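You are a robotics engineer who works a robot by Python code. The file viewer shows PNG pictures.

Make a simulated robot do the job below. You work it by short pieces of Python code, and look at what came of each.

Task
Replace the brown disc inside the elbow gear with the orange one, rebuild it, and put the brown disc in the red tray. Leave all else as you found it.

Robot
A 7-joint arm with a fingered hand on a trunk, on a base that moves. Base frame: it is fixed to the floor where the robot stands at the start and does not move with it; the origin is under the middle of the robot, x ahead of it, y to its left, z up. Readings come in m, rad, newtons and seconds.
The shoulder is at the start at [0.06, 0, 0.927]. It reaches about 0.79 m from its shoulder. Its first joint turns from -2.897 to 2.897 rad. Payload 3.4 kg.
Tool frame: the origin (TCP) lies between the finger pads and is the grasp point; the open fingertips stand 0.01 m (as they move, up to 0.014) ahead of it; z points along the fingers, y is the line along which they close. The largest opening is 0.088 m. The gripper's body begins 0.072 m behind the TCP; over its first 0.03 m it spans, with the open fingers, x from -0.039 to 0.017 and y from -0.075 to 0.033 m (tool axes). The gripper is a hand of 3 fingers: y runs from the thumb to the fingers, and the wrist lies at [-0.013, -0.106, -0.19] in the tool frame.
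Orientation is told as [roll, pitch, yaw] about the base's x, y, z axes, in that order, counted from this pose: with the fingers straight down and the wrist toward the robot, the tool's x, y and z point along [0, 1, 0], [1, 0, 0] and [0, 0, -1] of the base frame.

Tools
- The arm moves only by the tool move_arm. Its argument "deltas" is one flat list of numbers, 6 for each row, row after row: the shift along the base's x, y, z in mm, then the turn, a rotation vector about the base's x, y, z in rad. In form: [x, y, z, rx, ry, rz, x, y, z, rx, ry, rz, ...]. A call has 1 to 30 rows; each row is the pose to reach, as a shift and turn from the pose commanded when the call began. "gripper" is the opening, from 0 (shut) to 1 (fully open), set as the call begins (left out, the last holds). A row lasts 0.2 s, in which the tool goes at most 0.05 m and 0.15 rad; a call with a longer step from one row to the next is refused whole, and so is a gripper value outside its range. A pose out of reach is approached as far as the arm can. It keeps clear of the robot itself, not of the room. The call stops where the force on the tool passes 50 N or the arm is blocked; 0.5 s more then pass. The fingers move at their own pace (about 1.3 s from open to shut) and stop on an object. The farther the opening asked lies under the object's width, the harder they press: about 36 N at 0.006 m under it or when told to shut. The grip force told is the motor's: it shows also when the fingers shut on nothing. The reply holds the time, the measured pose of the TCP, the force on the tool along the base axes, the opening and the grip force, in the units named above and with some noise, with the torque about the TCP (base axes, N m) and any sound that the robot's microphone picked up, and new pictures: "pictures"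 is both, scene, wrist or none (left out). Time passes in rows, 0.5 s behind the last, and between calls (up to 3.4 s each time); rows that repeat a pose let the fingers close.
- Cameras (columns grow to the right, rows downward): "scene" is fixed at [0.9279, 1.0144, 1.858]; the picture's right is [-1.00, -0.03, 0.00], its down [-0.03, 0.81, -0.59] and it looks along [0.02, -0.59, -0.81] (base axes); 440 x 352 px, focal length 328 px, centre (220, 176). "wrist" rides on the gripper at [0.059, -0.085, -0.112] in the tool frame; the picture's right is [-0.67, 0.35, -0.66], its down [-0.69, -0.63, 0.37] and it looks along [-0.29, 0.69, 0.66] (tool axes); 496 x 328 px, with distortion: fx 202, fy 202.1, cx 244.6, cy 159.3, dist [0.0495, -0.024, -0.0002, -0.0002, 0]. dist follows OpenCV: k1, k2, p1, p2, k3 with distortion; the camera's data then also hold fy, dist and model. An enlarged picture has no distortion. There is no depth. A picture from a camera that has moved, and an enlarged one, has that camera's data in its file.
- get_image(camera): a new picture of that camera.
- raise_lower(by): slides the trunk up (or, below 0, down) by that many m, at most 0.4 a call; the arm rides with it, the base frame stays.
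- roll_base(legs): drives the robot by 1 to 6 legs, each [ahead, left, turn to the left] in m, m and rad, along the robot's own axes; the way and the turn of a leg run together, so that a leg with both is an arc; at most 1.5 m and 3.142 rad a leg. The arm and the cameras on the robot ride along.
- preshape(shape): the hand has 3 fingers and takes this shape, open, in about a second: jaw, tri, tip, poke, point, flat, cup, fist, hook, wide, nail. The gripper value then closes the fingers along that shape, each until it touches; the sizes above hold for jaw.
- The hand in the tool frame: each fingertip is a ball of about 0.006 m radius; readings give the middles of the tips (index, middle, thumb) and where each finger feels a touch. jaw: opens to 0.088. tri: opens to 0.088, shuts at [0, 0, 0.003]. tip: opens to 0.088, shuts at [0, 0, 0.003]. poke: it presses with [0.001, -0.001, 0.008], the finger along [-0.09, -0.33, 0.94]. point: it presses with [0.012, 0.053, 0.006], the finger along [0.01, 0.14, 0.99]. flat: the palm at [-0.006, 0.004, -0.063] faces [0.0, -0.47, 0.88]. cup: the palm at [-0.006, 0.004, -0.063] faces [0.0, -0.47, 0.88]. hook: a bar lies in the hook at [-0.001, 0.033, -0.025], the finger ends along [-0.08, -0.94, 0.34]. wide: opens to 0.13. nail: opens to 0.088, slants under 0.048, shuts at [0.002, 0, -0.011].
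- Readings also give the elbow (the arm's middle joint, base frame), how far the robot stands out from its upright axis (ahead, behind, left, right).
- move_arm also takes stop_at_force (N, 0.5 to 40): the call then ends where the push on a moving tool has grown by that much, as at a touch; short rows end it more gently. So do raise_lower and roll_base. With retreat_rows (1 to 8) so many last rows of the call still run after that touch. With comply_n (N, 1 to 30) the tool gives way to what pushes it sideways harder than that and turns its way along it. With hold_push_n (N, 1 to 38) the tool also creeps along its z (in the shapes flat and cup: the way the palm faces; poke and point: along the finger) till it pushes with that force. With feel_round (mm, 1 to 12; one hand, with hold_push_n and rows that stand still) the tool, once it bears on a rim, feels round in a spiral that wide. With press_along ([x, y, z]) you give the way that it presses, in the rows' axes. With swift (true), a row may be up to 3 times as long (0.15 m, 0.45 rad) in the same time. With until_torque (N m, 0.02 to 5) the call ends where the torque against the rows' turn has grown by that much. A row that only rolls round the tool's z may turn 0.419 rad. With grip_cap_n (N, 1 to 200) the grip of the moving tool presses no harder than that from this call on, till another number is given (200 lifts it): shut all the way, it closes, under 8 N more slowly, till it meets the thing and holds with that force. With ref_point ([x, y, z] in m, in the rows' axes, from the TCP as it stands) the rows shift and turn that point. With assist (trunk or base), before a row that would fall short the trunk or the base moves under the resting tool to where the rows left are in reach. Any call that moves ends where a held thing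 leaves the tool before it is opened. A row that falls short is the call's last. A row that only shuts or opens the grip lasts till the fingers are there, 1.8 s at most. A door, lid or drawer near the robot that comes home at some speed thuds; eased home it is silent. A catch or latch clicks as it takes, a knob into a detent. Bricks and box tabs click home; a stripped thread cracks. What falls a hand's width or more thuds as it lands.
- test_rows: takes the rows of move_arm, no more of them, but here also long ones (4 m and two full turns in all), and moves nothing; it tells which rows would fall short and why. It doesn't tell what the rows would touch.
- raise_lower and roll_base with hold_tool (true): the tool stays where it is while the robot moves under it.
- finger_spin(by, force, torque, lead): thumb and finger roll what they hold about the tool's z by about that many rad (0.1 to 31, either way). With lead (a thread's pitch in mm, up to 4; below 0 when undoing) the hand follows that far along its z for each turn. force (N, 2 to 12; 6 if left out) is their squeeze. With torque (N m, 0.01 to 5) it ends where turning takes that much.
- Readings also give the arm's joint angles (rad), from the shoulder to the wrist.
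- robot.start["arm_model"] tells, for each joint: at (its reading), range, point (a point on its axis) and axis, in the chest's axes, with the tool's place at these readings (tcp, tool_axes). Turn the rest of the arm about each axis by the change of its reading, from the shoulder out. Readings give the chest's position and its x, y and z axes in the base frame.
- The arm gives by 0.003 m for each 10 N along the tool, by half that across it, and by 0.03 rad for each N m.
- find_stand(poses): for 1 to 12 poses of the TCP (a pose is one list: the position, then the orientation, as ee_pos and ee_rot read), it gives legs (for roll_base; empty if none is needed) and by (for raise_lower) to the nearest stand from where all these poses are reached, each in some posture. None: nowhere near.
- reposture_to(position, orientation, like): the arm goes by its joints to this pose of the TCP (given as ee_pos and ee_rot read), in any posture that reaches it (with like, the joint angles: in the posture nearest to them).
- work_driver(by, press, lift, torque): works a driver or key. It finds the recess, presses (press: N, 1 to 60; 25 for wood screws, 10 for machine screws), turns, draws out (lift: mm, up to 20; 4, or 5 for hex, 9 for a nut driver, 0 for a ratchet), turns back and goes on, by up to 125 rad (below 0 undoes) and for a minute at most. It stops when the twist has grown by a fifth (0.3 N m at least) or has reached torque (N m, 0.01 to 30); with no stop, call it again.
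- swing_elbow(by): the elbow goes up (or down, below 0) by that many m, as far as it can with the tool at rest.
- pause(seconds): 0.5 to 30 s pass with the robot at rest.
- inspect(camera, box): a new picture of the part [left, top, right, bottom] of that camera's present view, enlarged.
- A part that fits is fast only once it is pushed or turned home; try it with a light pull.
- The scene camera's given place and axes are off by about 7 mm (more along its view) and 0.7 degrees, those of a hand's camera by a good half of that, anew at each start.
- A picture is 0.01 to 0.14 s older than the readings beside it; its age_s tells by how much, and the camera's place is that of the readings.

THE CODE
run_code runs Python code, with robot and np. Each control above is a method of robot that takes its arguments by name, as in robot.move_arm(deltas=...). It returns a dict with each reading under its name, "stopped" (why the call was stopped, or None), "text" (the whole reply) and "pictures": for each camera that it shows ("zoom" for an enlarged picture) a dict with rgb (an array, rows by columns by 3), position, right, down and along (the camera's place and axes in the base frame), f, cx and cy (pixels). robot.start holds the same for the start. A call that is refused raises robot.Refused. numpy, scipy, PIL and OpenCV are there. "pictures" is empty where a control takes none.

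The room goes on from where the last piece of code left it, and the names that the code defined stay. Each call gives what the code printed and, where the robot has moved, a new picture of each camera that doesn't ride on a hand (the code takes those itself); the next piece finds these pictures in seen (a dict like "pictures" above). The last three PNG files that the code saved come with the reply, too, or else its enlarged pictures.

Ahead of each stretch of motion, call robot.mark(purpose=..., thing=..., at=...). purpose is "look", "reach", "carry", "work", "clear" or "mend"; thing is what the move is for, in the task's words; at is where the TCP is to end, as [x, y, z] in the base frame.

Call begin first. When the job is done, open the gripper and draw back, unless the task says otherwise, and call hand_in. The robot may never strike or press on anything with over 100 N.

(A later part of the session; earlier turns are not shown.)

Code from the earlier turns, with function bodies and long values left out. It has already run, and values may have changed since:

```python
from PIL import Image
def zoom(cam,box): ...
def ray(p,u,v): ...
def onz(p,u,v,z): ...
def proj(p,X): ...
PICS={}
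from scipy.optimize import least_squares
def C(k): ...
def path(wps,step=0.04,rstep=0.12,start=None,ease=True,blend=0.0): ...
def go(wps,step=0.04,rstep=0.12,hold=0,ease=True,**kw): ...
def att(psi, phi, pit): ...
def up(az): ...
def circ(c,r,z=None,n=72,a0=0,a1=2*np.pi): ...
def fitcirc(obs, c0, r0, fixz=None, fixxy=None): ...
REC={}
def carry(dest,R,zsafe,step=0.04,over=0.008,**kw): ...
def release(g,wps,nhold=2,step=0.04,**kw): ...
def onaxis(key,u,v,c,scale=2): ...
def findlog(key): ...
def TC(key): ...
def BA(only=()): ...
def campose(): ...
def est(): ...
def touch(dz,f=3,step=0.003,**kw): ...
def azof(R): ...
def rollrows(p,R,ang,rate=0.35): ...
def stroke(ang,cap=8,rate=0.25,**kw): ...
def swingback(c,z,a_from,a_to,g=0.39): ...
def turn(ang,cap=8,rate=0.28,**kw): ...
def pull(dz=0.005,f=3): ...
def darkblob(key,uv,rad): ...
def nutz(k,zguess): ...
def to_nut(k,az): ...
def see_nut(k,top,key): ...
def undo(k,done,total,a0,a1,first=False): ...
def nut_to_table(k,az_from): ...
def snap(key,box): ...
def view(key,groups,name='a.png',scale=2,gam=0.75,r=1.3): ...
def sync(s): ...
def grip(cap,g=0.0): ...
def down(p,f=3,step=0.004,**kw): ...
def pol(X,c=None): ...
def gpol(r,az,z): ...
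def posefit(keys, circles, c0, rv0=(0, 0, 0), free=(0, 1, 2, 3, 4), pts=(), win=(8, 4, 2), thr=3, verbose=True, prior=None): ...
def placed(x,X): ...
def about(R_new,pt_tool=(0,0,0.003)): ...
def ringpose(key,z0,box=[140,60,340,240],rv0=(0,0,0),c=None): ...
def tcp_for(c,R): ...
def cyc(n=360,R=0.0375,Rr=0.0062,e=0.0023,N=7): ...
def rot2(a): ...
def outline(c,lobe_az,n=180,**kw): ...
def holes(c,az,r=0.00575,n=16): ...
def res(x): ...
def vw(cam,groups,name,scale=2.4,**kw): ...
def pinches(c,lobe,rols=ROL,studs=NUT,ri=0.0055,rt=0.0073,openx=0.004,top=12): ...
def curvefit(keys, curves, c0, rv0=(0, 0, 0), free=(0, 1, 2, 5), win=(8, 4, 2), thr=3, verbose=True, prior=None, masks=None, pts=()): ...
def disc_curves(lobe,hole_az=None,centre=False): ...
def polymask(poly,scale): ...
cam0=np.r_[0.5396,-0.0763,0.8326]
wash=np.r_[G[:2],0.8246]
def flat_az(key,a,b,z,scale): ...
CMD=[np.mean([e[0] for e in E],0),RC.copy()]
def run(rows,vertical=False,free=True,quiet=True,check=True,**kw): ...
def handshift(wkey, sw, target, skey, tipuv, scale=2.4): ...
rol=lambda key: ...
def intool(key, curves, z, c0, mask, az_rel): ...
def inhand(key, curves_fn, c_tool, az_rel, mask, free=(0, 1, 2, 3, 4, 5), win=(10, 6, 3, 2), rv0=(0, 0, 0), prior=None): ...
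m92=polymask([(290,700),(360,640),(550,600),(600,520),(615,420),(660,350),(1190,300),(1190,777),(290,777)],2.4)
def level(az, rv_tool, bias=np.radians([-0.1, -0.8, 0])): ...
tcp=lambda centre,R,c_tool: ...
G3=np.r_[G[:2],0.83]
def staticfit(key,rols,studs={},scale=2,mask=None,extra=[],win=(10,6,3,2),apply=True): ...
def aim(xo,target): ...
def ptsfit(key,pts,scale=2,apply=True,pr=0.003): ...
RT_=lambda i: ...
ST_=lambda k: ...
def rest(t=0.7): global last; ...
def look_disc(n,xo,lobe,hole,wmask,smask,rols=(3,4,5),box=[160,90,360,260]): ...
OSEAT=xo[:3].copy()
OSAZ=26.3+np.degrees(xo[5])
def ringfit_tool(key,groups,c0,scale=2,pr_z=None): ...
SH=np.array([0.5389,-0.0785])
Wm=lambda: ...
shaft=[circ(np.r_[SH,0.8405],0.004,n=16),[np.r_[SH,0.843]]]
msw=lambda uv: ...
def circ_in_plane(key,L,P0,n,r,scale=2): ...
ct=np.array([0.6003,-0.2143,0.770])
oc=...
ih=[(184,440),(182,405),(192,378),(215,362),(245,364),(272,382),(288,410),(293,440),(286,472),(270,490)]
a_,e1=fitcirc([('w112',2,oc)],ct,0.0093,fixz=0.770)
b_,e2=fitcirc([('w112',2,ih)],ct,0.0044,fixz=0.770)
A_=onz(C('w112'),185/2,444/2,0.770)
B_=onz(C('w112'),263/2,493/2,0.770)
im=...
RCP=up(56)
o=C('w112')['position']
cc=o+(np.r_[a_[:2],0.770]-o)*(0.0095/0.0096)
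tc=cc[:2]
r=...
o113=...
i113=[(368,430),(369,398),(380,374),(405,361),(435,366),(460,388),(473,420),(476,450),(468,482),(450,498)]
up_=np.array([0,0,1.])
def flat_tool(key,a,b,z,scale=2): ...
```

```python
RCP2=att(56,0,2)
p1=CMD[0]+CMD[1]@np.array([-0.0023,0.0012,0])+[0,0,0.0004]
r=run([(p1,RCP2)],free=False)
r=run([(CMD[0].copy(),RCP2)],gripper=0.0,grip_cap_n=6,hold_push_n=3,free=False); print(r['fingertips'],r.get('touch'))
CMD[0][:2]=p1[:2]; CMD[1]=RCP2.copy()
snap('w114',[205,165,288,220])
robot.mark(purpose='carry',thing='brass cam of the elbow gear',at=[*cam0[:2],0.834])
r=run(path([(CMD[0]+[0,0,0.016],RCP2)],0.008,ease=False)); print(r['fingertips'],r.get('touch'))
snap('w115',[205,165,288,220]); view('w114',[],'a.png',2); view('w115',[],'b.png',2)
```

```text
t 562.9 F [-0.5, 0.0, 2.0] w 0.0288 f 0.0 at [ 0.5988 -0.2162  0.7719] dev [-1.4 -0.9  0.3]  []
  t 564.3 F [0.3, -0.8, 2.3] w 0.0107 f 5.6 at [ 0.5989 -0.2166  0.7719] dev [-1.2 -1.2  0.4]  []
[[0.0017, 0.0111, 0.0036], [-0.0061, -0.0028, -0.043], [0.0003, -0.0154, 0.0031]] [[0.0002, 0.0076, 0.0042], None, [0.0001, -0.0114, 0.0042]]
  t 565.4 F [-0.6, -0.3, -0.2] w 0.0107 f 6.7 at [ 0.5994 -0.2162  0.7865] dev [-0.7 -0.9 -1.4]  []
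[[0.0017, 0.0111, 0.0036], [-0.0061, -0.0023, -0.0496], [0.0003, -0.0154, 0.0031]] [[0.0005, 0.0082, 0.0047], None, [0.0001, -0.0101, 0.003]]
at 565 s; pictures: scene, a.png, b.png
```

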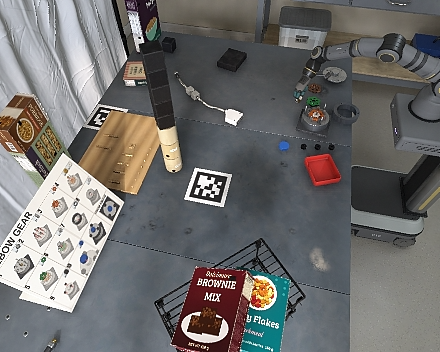

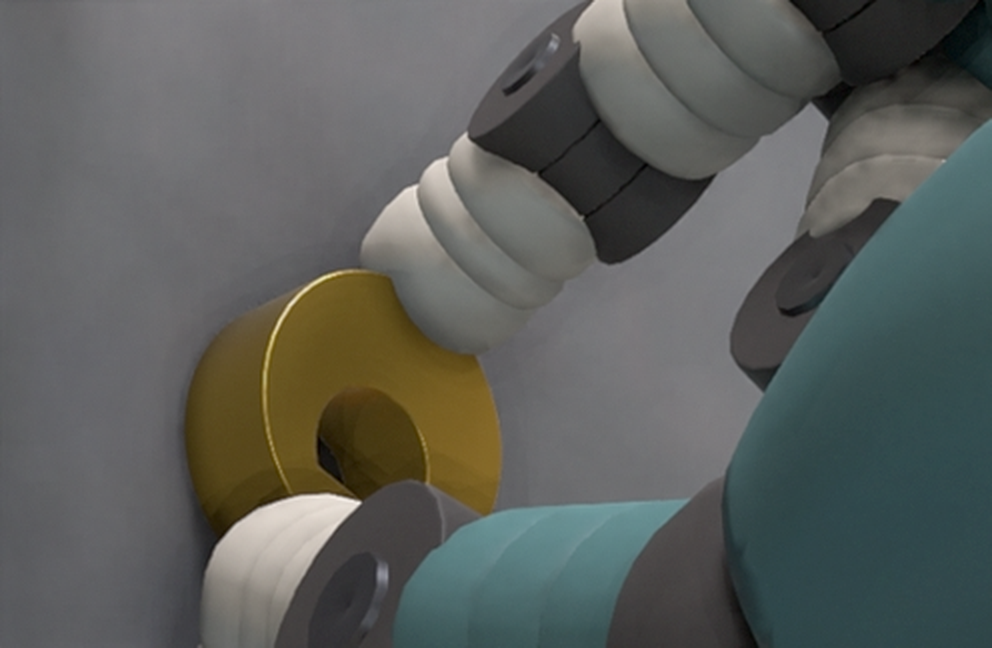

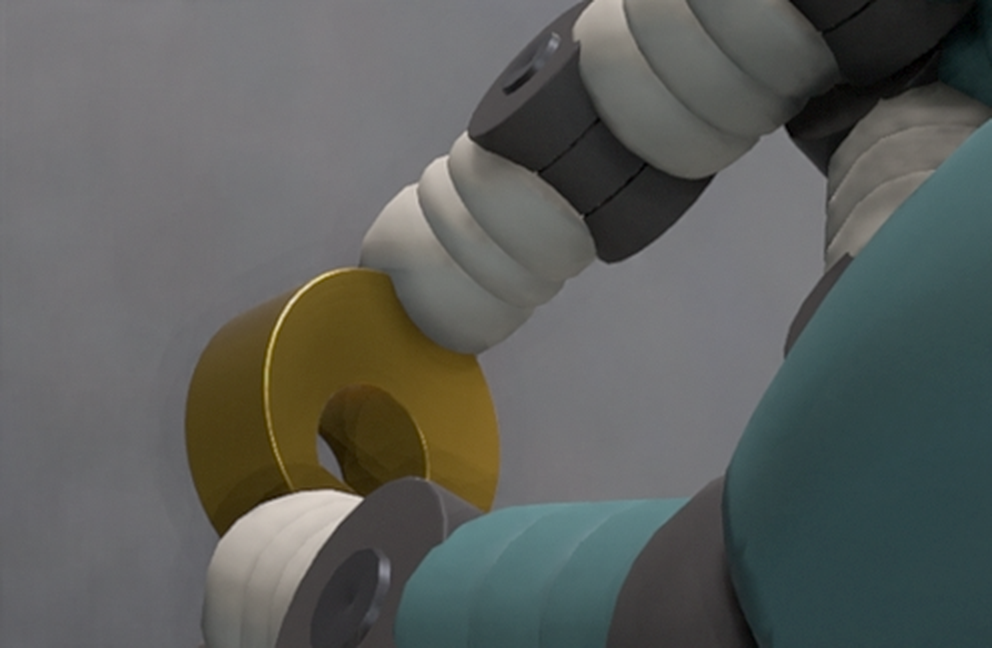

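```python
o115=[(267,390),(273,335),(292,296),(322,273),(352,268),(388,274),(474,357),(492,400),(500,450),(496,500),(275,445),(290,487)]
i115=[(318,430),(322,410),(335,392),(358,384),(385,390),(408,408),(422,435),(428,462),(427,478)]
nlev=-(RCP2.T@np.array([0,0,1.])); print(nlev)
for z in (0.001,0.002,0.003):
    a=circ_in_plane('w115',o115,np.array([0,0,z]),nlev,None); b=circ_in_plane('w115',i115,np.array([0,0,z]),nlev,0.0044)
    d=b[0]-a[0]; print(z,(a[0]*1000).round(2),round(a[1]*1000,2),(b[0]*1000).round(2),np.linalg.norm(d)*1000,np.degrees(np.arctan2(d[0],-d[1])))
print(flat_tool('w115',(320,466),(357,494),0.002),flat_tool('w114',(320,468),(360,499),0.002))
```

```text
[-0.     -0.0349  0.9994]
0.001 [ 1.27 -3.53  0.88] 9.22 [ 1.   -6.39  0.78] 2.8787366466253923 -5.400756680600999
0.002 [ 0.72 -2.78  1.9 ] 9.3 [ 0.47 -5.62  1.8 ] 2.851580256224053 -5.16309162415259
0.003 [ 0.17 -2.03  2.93] 9.39 [-0.07 -4.84  2.83] 2.825101590187228 -4.924339695798583
4.999497294246684 4.295174496433584
at 565 s; pictures: none, as the robot has not moved
```

```python
ch=np.array([0.0001,-0.0050,0.0026]); cc_=np.array([0.00035,-0.0022,0.0027])
RCI=att(77.7,0,2)
hov=tcp(np.r_[SH,0.8525],RCI,ch); p0=CMD[0].copy(); v=hov-p0; v[2]=0
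robot.mark(purpose='carry',thing='brass cam of the elbow gear',at=list(tcp(np.r_[SH,0.8326],RCI,ch)))
r=go([(np.r_[(p0+v*0.05)[:2],0.825],RCP2),(np.r_[(p0+v*0.38)[:2],0.874],att(66,0,2)),(np.r_[(p0+v*0.92)[:2],0.874],RCI),(np.r_[hov[:2],0.865],RCI),(hov,RCI)],step=0.026,hold=1)
rest(0.5)
snap('w116',[200,160,300,235]); PICS['s116']=zoom('scene',[307,101,329,119]); snap('w117',[160,100,360,270])
m117=polymask([(340,400),(380,335),(450,290),(992,100),(992,648),(330,648),(330,500)],2)
cur=[circ(RT_(i)-G3,0.0057,n=28) for i in (1,2,3,4,5)]+[c_+OSEAT-G3 for c_ in disc_curves(OSAZ+30,OSAZ)[:1]]
xa=curvefit('w117',cur,G3,free=(0,1,2),win=(8,4,2),masks={'w117':m117})
for k in ('w116','w117'): PICS[k]['position']=PICS[k]['position']-(xa[:3]-G3)
P_=CMD[0]-(xa[:3]-G3); Cm=[circ(P_+CMD[1]@cc_,0.00935,n=40),circ(P_+CMD[1]@ch,0.0044,n=20),circ(P_+CMD[1]@cc_-[0,0,0.008],0.00935,n=40)]
print(P_+CMD[1]@ch)
axis=[[np.r_[SH,z_] for z_ in np.arange(0.8246,0.853,0.002)],circ(np.r_[SH,0.8246],0.004,n=20)]
view('w116',[np.vstack(Cm)]+axis,'a.png',2,r=1); view('s116',[np.vstack(Cm)]+shaft,'b.png',2.4,r=1)
view('w117',[np.vstack([circ(RT_(i),0.0057,n=16) for i in range(7)]),[ST_(k) for k in 'ABC'],outline(OSEAT,OSAZ+30)],'c.png',2,r=1)
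```

```text
t 567.8 F [-0.1, -0.7, -0.7] w 0.0092 f 5.8 at [ 0.5394 -0.0721  0.856 ] dev [-1.5  1.9  0.7]  []
['w117'] n 130 med 0.58 c [ 0.5396 -0.0803  0.8307] dc mm [ 0.93 -1.61  0.69] rv deg [0. 0. 0.]
[ 0.5375 -0.0762  0.852 ]
at 568 s; pictures: scene, a.png, b.png, c.png
```

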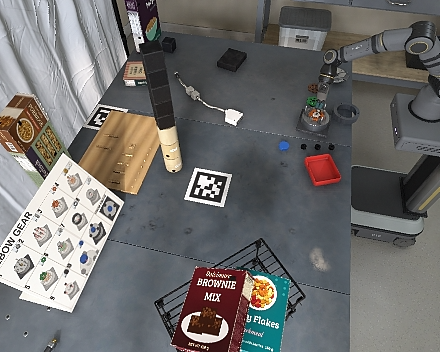

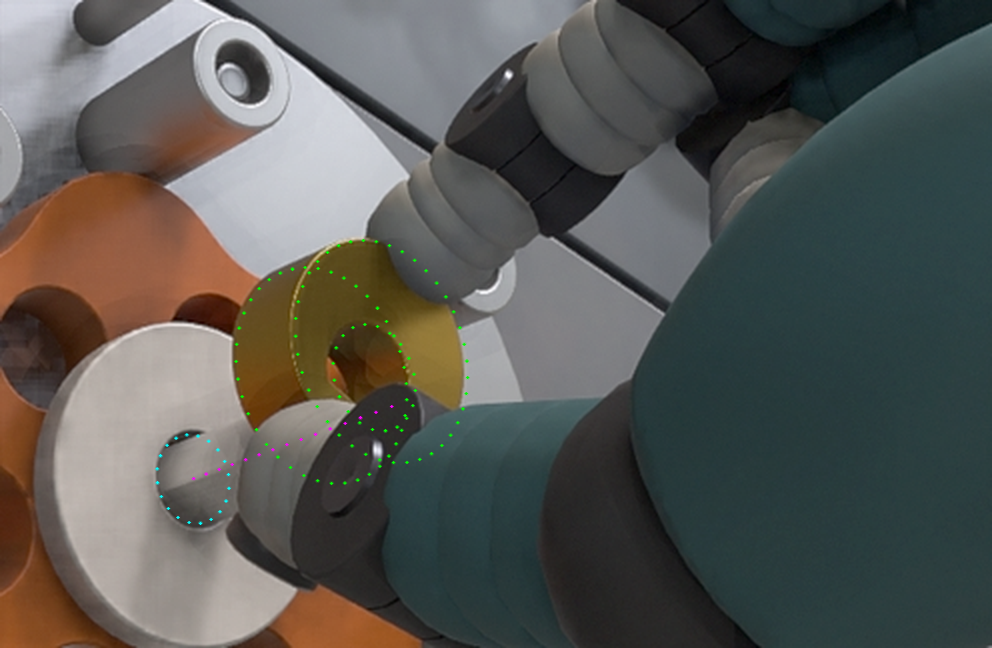

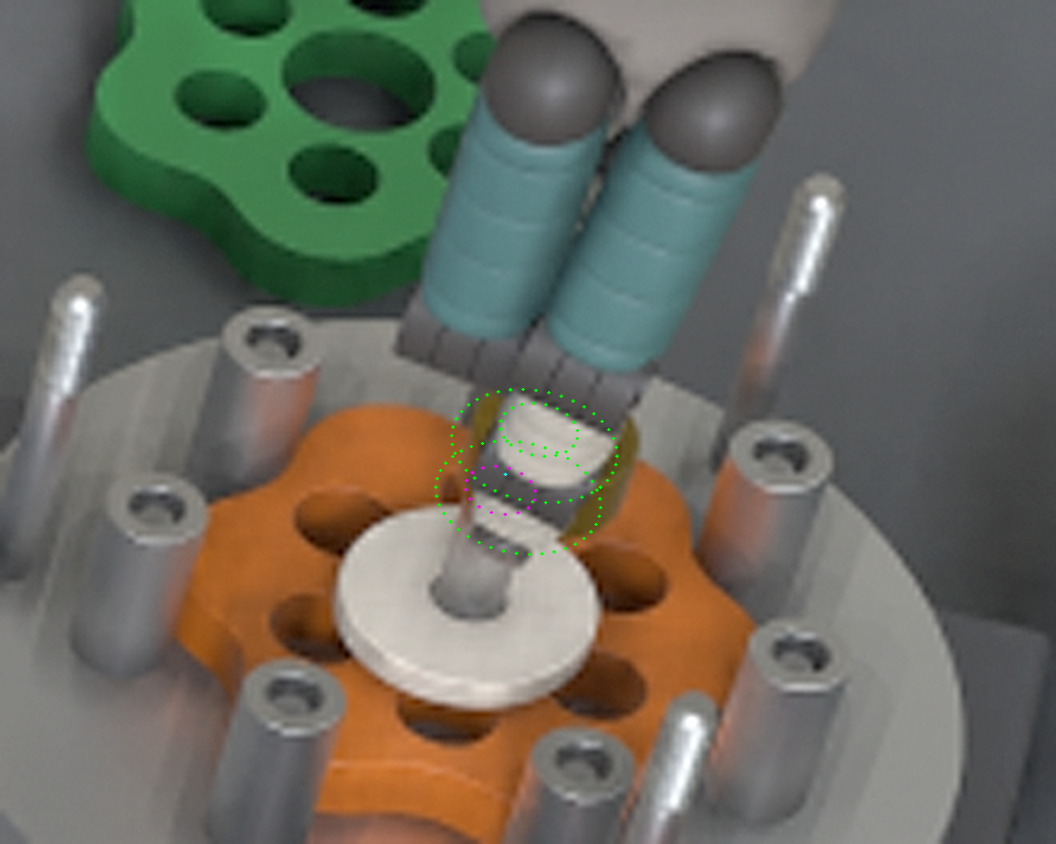

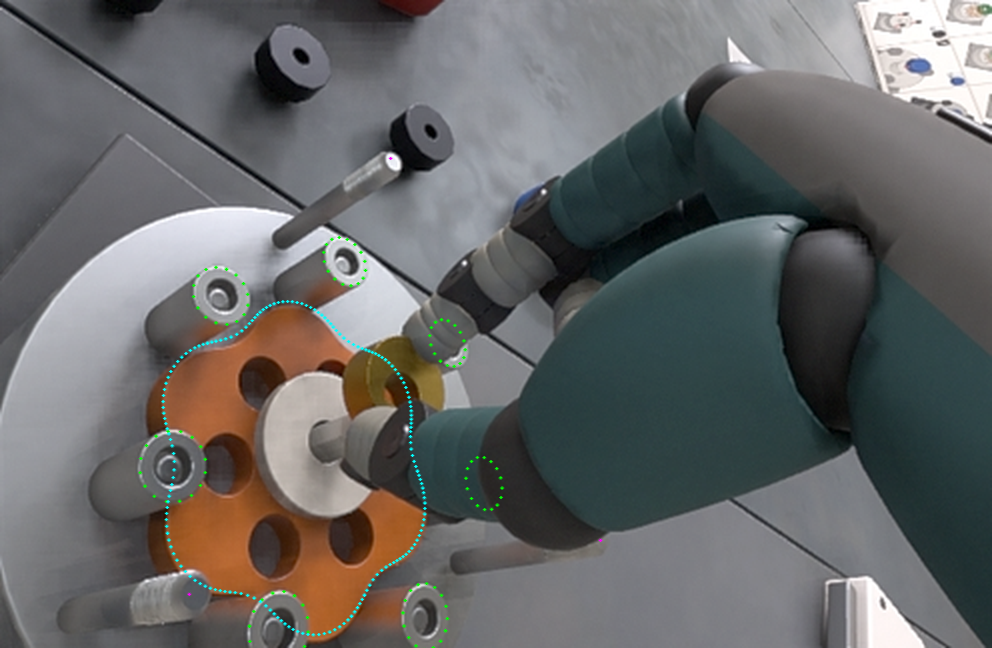

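```python
def cam_locate(wkey,opts,ipts,skey,right=None,left=None,zg=0.853,sscale=2.4):
    out=[]
    for z in (zg-0.003,zg+0.003):
        a,_=fitcirc([(wkey,2,opts)],[*SH,z],0.0093,fixz=z)
        rays=[ray(C(wkey),u/2,v/2) for u,v in ipts]; P=np.array([o+d*(z-o[2])/d[2] for o,d in rays])
        h=least_squares(lambda c_:np.linalg.norm(P[:,:2]-c_,axis=1)-0.0044,a[:2]-[0,0.002],x_scale=0.001).x
        uv=proj(C(skey),circ(a[:3],0.00945,n=180))*sscale
        out.append(np.r_[z,a[:2],a[3],h,uv[:,0].max(),uv[:,0].min()])
    A,B=out; ts=[]
    if right: ts.append((right-A[6])/(B[6]-A[6]))
    if left: ts.append((left-A[7])/(B[7]-A[7]))
    for t in ts: print('   ',(A+(B-A)*t).round(4))
    o=A+(B-A)*np.mean(ts); return np.r_[o[4:6],o[0]],np.r_[o[1:3],o[0]]
o116=[(291,335),(296,292),(311,260),(335,241),(362,238),(453,305),(462,340),(464,375),(460,402),(296,375),(304,400)]
i116=[(327,368),(330,345),(342,328),(360,321),(380,326),(397,341),(407,365)]
im=Image.fromarray(np.asarray(PICS['s116']['rgb']).astype(np.uint8)).crop((175,150,285,250)).resize((1100,1000),Image.BICUBIC); im.save('a.png')
Hh_,Cc_=cam_locate('w116',o116,i116,'s116',right=639)
print(Hh_,(Hh_[:2]-SH)*1000,pol(Hh_,Cc_))
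```

```text
[  0.854    0.5363  -0.0746   0.0094   0.5353  -0.0771 639.     471.5937]
[ 0.5353 -0.0771  0.854 ] [-3.6106  1.3952] (np.float64(2.7), np.float64(259.6))
at 568 s; pictures: a.png
```

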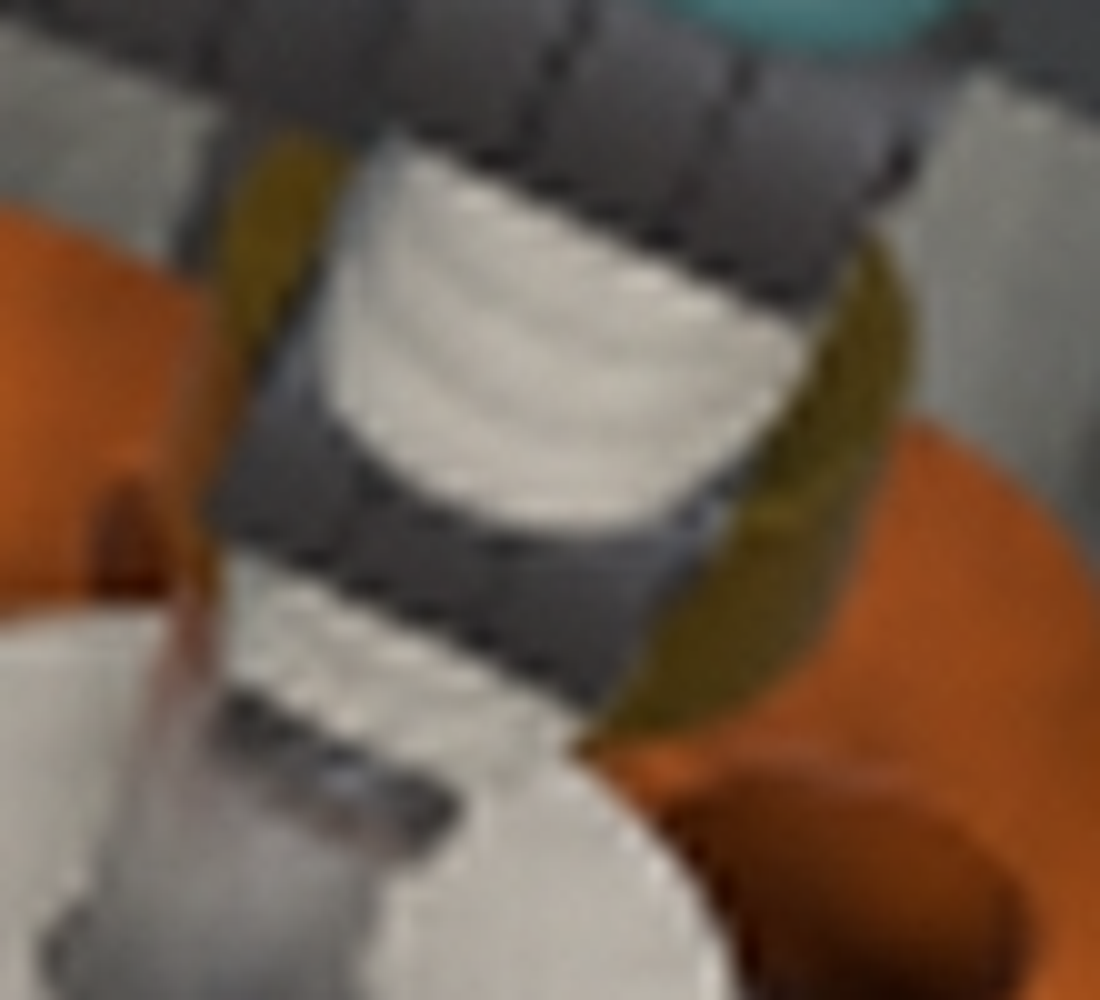

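```python
ch=CMD[1].T@(Hh_-(CMD[0]-(xa[:3]-G3))); print(ch); 
sync(CMD[0]-(Hh_-CMD[1]@np.array([0.0005,-0.0052,0.0026]))); ch=np.array([0.0005,-0.0052,0.0026])
p1=CMD[0]+np.r_[(SH-Hh_[:2])*0.85,-0.0035]
r=run([(p1+[0,0,0.002],CMD[1]),(p1,CMD[1]),(p1,CMD[1])],free=False)
def cam_look(n):
    w,w2,s='w%d'%n,'w%db'%n,'s%d'%n
    snap(w,[200,160,300,235]); PICS[s]=zoom('scene',[307,101,329,119]); snap(w2,[160,100,360,270])
    xa=curvefit(w2,cur,G3,free=(0,1,2),win=(8,4,2),masks={w2:m117})
    for k in (w,w2): PICS[k]['position']=PICS[k]['position']-(xa[:3]-G3)
    view(w,axis,'a.png',2,r=1)
    Image.fromarray(np.asarray(PICS[s]['rgb']).astype(np.uint8)).crop((160,150,270,260)).resize((1100,1100),Image.BICUBIC).save('b.png')
cam_look(118)
```

```text
[ 0.0017 -0.0066  0.0006]
  t 569.4 F [1.0, -0.5, 0.1] w 0.0092 f 5.6 at [ 0.5434 -0.0749  0.8516] dev [ 2.5 -1.1 -1.7]  []
['w118b'] n 122 med 0.53 c [ 0.5367 -0.0776  0.8295] dc mm [-2.02  1.06 -0.54] rv deg [0. 0. 0.]
at 569 s; pictures: scene, a.png, b.png
```

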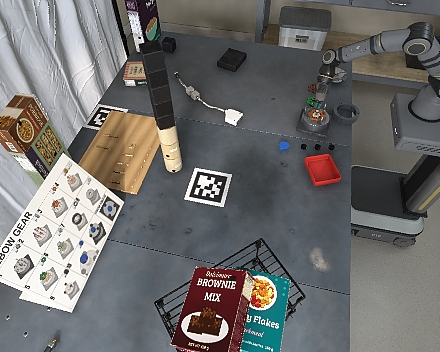

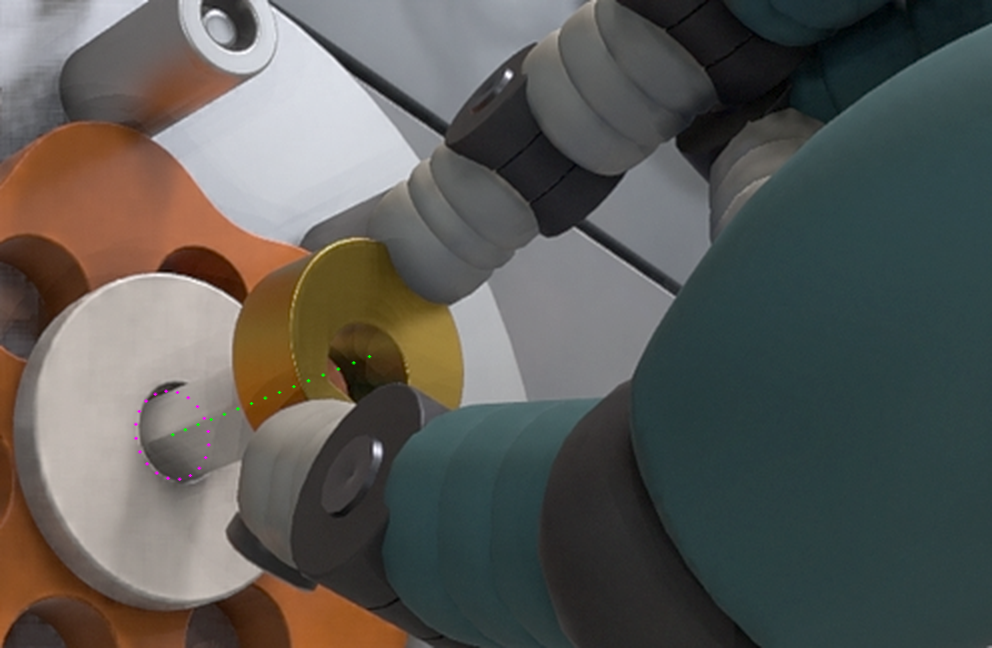

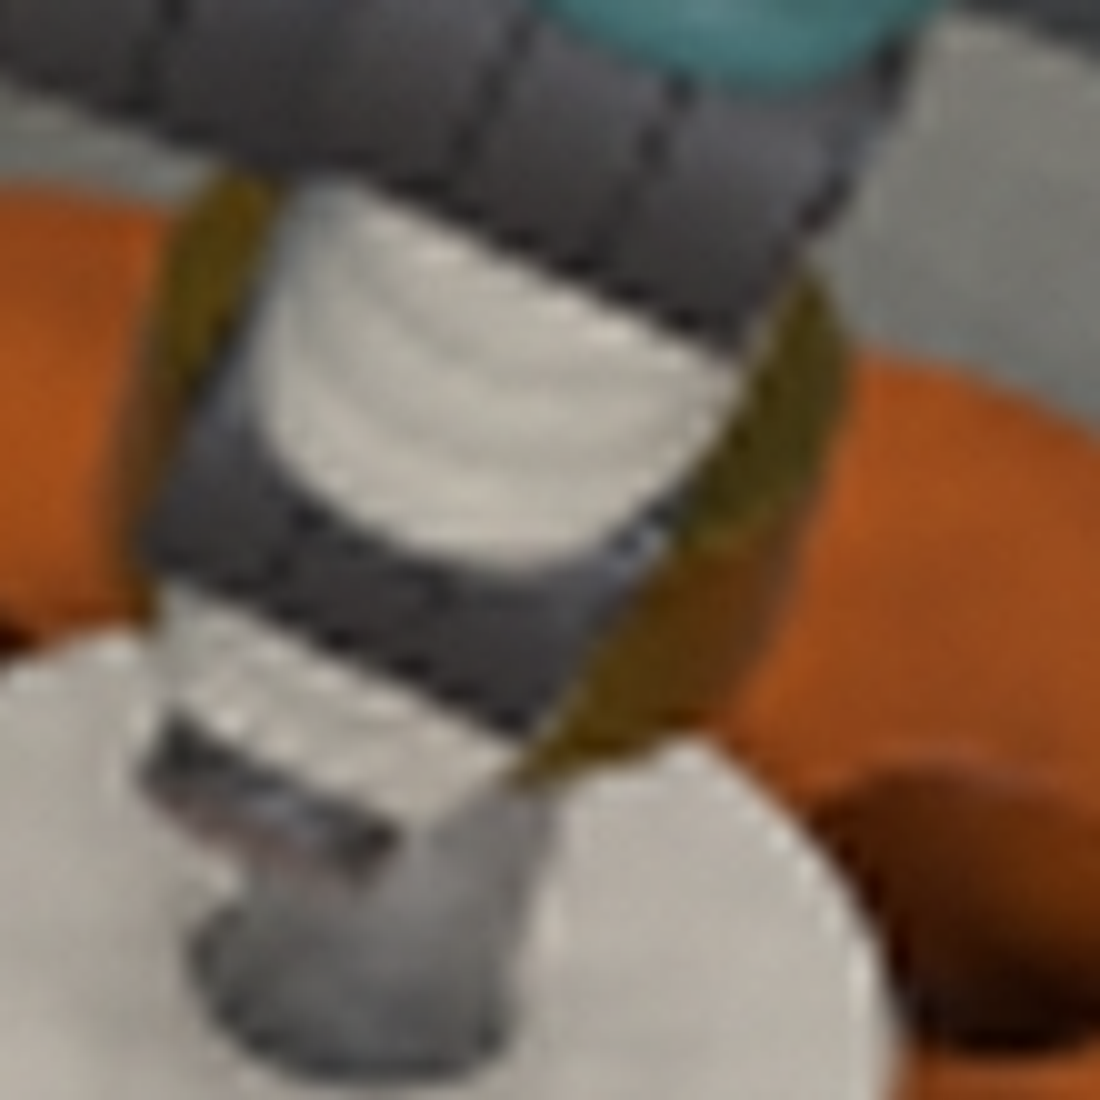

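```python
Hh_,Cc_=cam_locate('w118',o116,i116,'s118',right=(160+85.2)*2.4,left=(160+15.2)*2.4,zg=0.85)
print(Hh_,(Hh_[:2]-SH)*1000,pol(Hh_,Cc_))
# shaft edges in the same pictures
for z in (0.8246,0.829,0.833):
    uv=proj(C('s118'),circ(np.r_[SH,z],0.004,n=90)); print(z,(uv[:,0].min()-160)*10,(uv[:,0].max()-160)*10,(uv[uv[:,0].argmax(),1]-150)*10)
view('w118',[circ(np.r_[SH,z],0.004,n=30) for z in (0.8246,0.83)]+[circ(Hh_,0.0044,n=20)],'a.png',2,r=0.8)
```

```text
[  0.8513   0.5411  -0.0768   0.0095   0.54    -0.0793 588.48   421.5645]
    [  0.8512   0.5412  -0.0767   0.0095   0.5401  -0.0792 587.386  420.48  ]
[ 0.5401 -0.0792  0.8512] [ 1.1973 -0.7346] (np.float64(2.7), np.float64(258.3))
0.8246 209.44353906982542 499.2231038698492 979.5640934042456
0.829 245.0951977045588 535.60009949083 864.0110575502831
0.833 277.6564088922555 568.8238633662104 758.4743931622745
at 569 s; pictures: a.png
```

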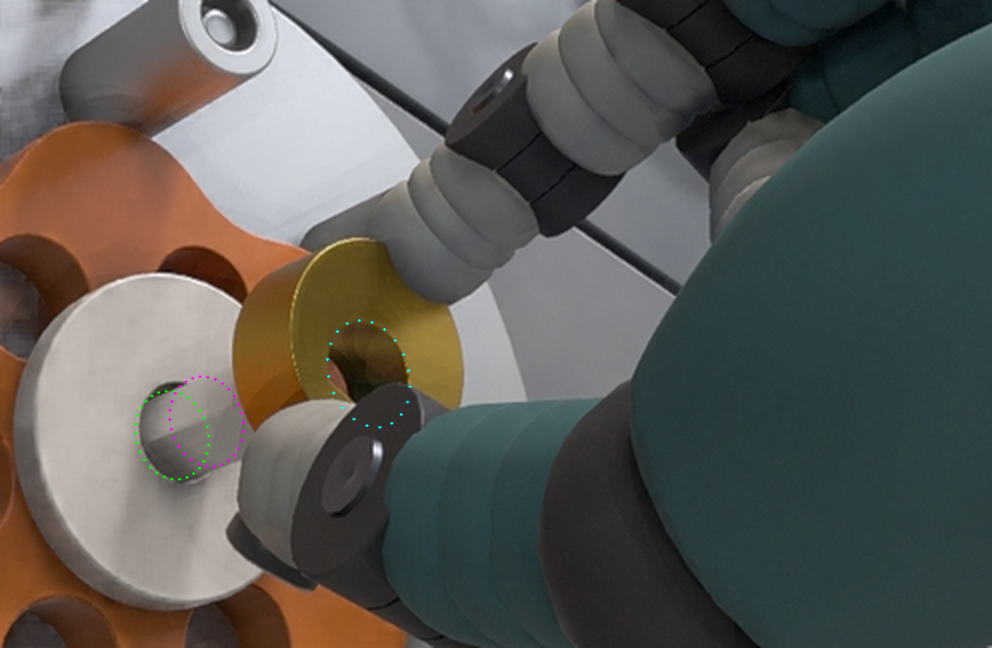

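```python
sync(CMD[0]-(Hh_-CMD[1]@ch))
p1=CMD[0]+np.r_[(SH-Hh_[:2]),-0.001]
rows=[(p1,CMD[1]),(p1,CMD[1])]+path([(p1+[0,0,-0.009],CMD[1])],0.0013,start=(p1,CMD[1]),ease=False)
r=run(rows,vertical=True,stop_at_force=1.3,free=False); print(r['fingertips'],r.get('touch'))
cam_look(119)
```

```text
t 570.9 F [-0.4, -0.7, -0.8] w 0.0092 f 6.1 at [ 0.5423 -0.0745  0.8506] dev [ 0.9 -0.5  6.6] STOP stopped in row 5: the force on the tool changed by as much as was aske []
[[0.0017, 0.0111, 0.0036], [-0.0072, -0.002, -0.0497], [0.0007, -0.0142, 0.0033]] [[0.0012, 0.0083, 0.0039], None, [0.001, -0.0112, 0.0028]]
['w119b'] n 110 med 0.52 c [ 0.5387 -0.0785  0.8286] dc mm [-0.01  0.2  -1.44] rv deg [0. 0. 0.]
at 571 s; pictures: scene, a.png, b.png
```

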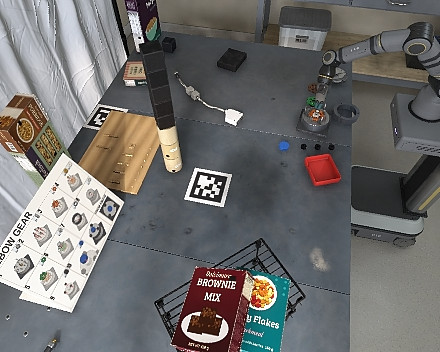

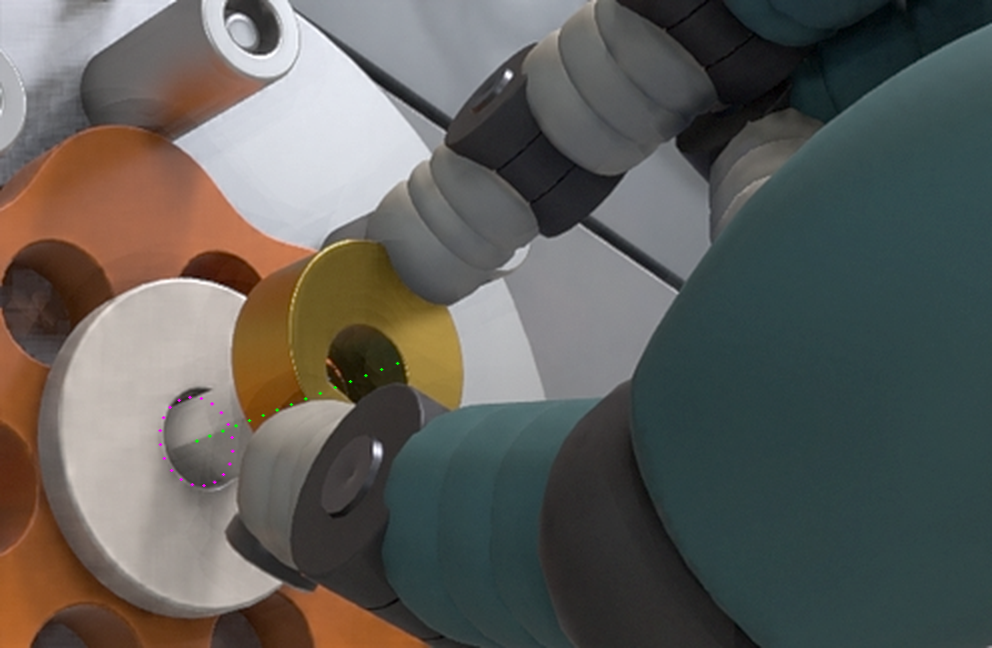

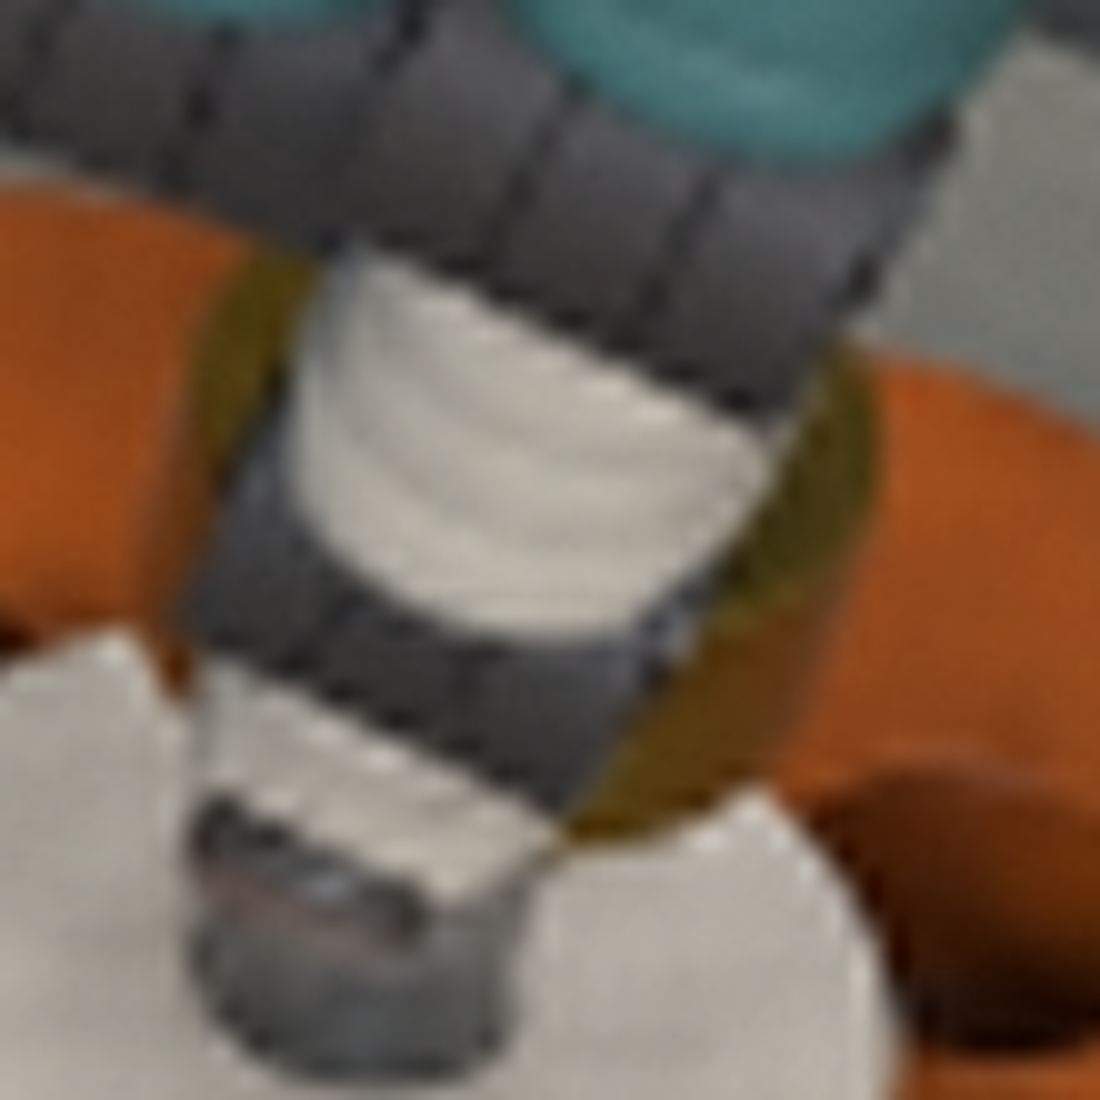

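```python
o119=[(u-1,v+2) for u,v in o116]; i119=[(u-1,v+2) for u,v in i116]
Hh_,Cc_=cam_locate('w119',o119,i119,'s119',right=(160+88.5)*2.4,left=(160+18.5)*2.4,zg=0.849)
print(Hh_,(Hh_[:2]-SH)*1000,pol(Hh_,Cc_))
snap('w120',[222,184,258,208]); view('w120',[],'a.png',2,gam=0.5)
```

```text
[  0.8492   0.5398  -0.0762   0.0095   0.5387  -0.0787 596.4    429.6274]
    [  0.849    0.5399  -0.0761   0.0096   0.5388  -0.0786 595.1618 428.4   ]
[ 0.5388 -0.0786  0.8491] [-0.1204 -0.1216] (np.float64(2.7), np.float64(258.2))
at 571 s; pictures: a.png
```

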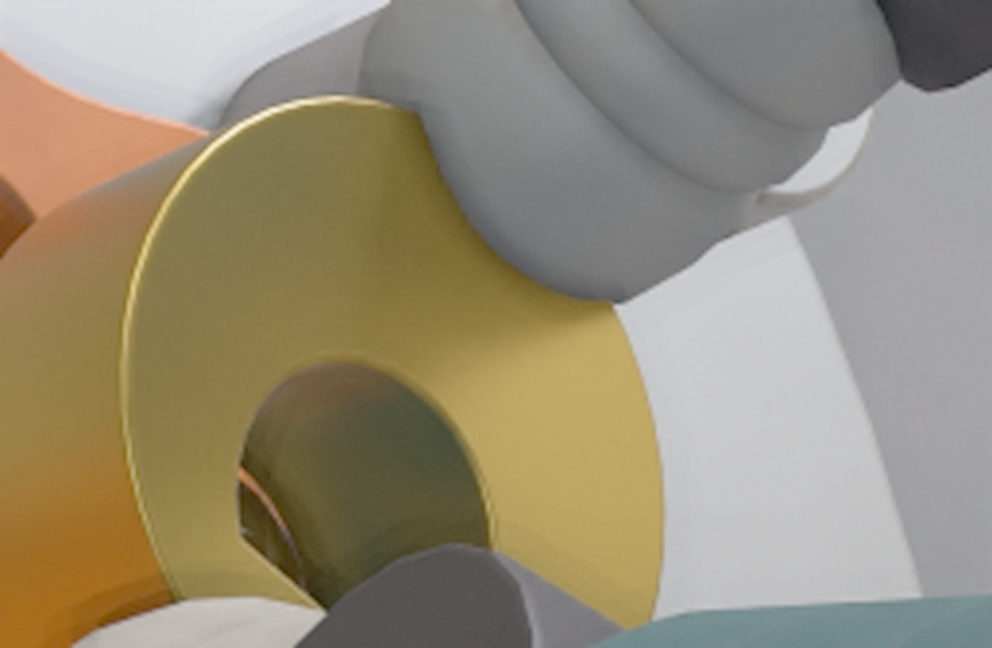

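```python
CMD[0][2]=0.8491+0.0026
r=touch(0.019,f=2.2,step=0.0016,free=False); print(r['fingertips'],r.get('touch'))
snap('w121',[200,160,300,235]); view('w121',[],'a.png',2)
```

```text
t 573.9 F [-0.9, -0.6, 1.7] w 0.0102 f 5.8 at [ 0.5429 -0.0742  0.8337] dev [ 1.5 -0.2  1. ] STOP stopped in row 12: the force on the tool changed by as much as was ask []
[[0.0002, 0.0107, 0.0041], [-0.0072, -0.002, -0.0497], [0.0002, -0.0152, 0.0023]] [[-0.0002, 0.0086, 0.0044], None, [0.0, -0.0122, 0.004]]
at 574 s; pictures: scene, a.png
```

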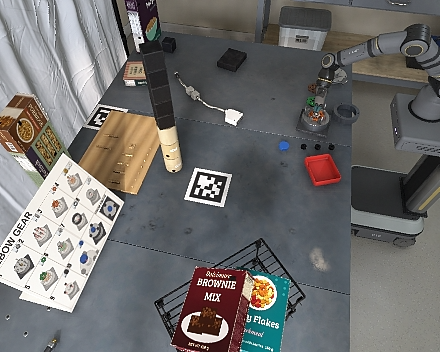

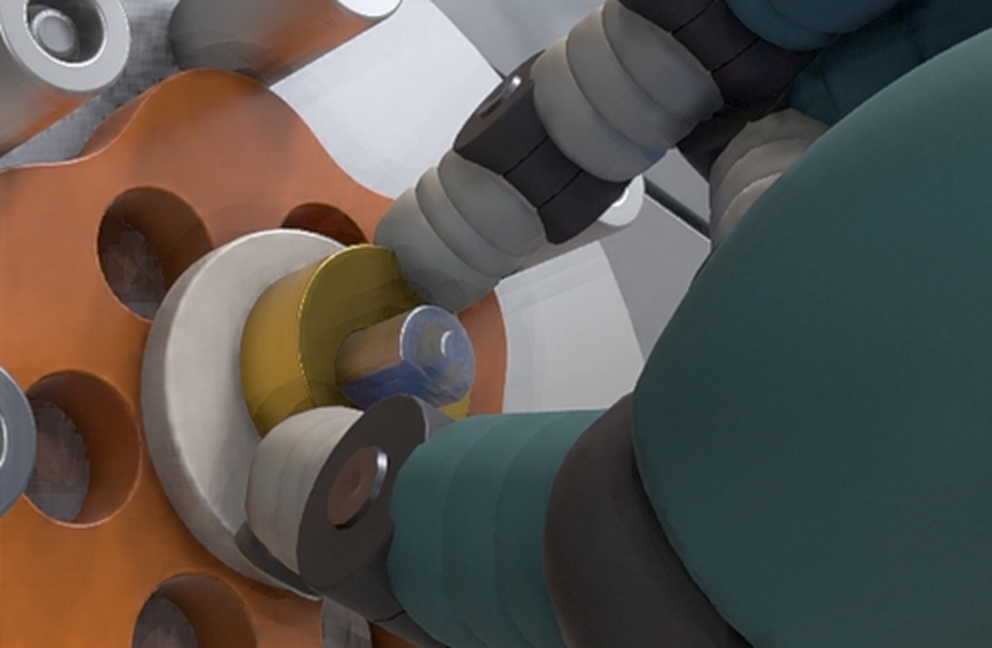

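```python
p0=CMD[0].copy()
robot.mark(purpose='clear',thing='brass cam of the elbow gear',at=[*p0[:2],0.862])
r=release(0.32,[(np.r_[p0[:2],0.862],CMD[1])],nhold=2,step=0.025)
# green disc on the table, from a still scene picture taken earlier, in which nothing hides it
gt=REC['green_table'][0]+REC['green_table'][1]@[-0.009,-0.002,0]; gt[2]=0.770
xg=curvefit('s77',disc_curves(24.6,centre=True),gt,free=(0,1,5),win=(10,6,3,2),masks={'s77':polymask([(440,100),(700,100),(700,420),(350,420),(380,290)],2.4)})
GT=xg[:3].copy(); GTAZ=24.6+np.degrees(xg[5]); print(GT,GTAZ)
RGP=up(GTAZ+96); MGT=(GT-RGP@np.array([-0.009,-0.001,0]))[:2]
p0=CMD[0].copy(); v=np.r_[MGT,0]-p0; v[2]=0
robot.mark(purpose='reach',thing='green disc of the elbow gear',at=[*MGT,0.771])
r=go([(np.r_[(p0+v*0.05)[:2],0.876],up(80)),(np.r_[(p0+v*0.72)[:2],0.876],up(108)),(np.r_[(p0+v*0.98)[:2],0.84],RGP),(np.r_[MGT,0.80],RGP),(np.r_[MGT,0.789],RGP)],step=0.032,rstep=0.13,gripper=0.79,hold=1)
snap('w122',[160,100,350,260])
x=curvefit('w122',disc_curves(GTAZ,centre=True),GT,free=(0,1,2,5),win=(12,6,3,2),masks={'w122':m92})
x2=curvefit('w122',disc_curves(GTAZ,centre=True),GT,free=(0,1,5),win=(12,6,3,2),masks={'w122':m92})
view('w122',[placed(x,np.vstack(disc_curves(GTAZ,centre=True)))],'a.png',scale=2.4,r=1)
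PICS['s122']=zoom('scene',[303,103,331,127]); view('s122',[circ(cam0,0.00945,n=30),circ(wash,0.015,n=40)],'b.png',2.4,r=1)
```

```text
t 576.5 F [-0.2, -0.2, -0.5] w 0.025 f 0.0 at [ 0.5433 -0.0752  0.8622] dev [ 1.9 -1.2  0.2]  []
['s77'] n 132 med 0.31 c [ 0.5203 -0.2287  0.77  ] dc mm [ 0.65 -0.31  0.  ] rv deg [ 0.    0.   -0.37]
[ 0.5203 -0.2287  0.77  ] 24.233340836663746
  t 579.0 F [0.2, 1.3, -0.3] w 0.0696 f 0.0 at [ 0.5113 -0.2317  0.7896] dev [-0.1 -1.1  0.6]  []
['w122'] n 190 med 0.48 c [ 0.5206 -0.2287  0.7704] dc mm [ 0.27 -0.04  0.37] rv deg [ 0.    0.   -0.25]
['w122'] n 191 med 0.48 c [ 0.5207 -0.2284  0.77  ] dc mm [0.35 0.25 0.  ] rv deg [ 0.   0.  -0.3]
at 579 s; pictures: scene, a.png, b.png
```

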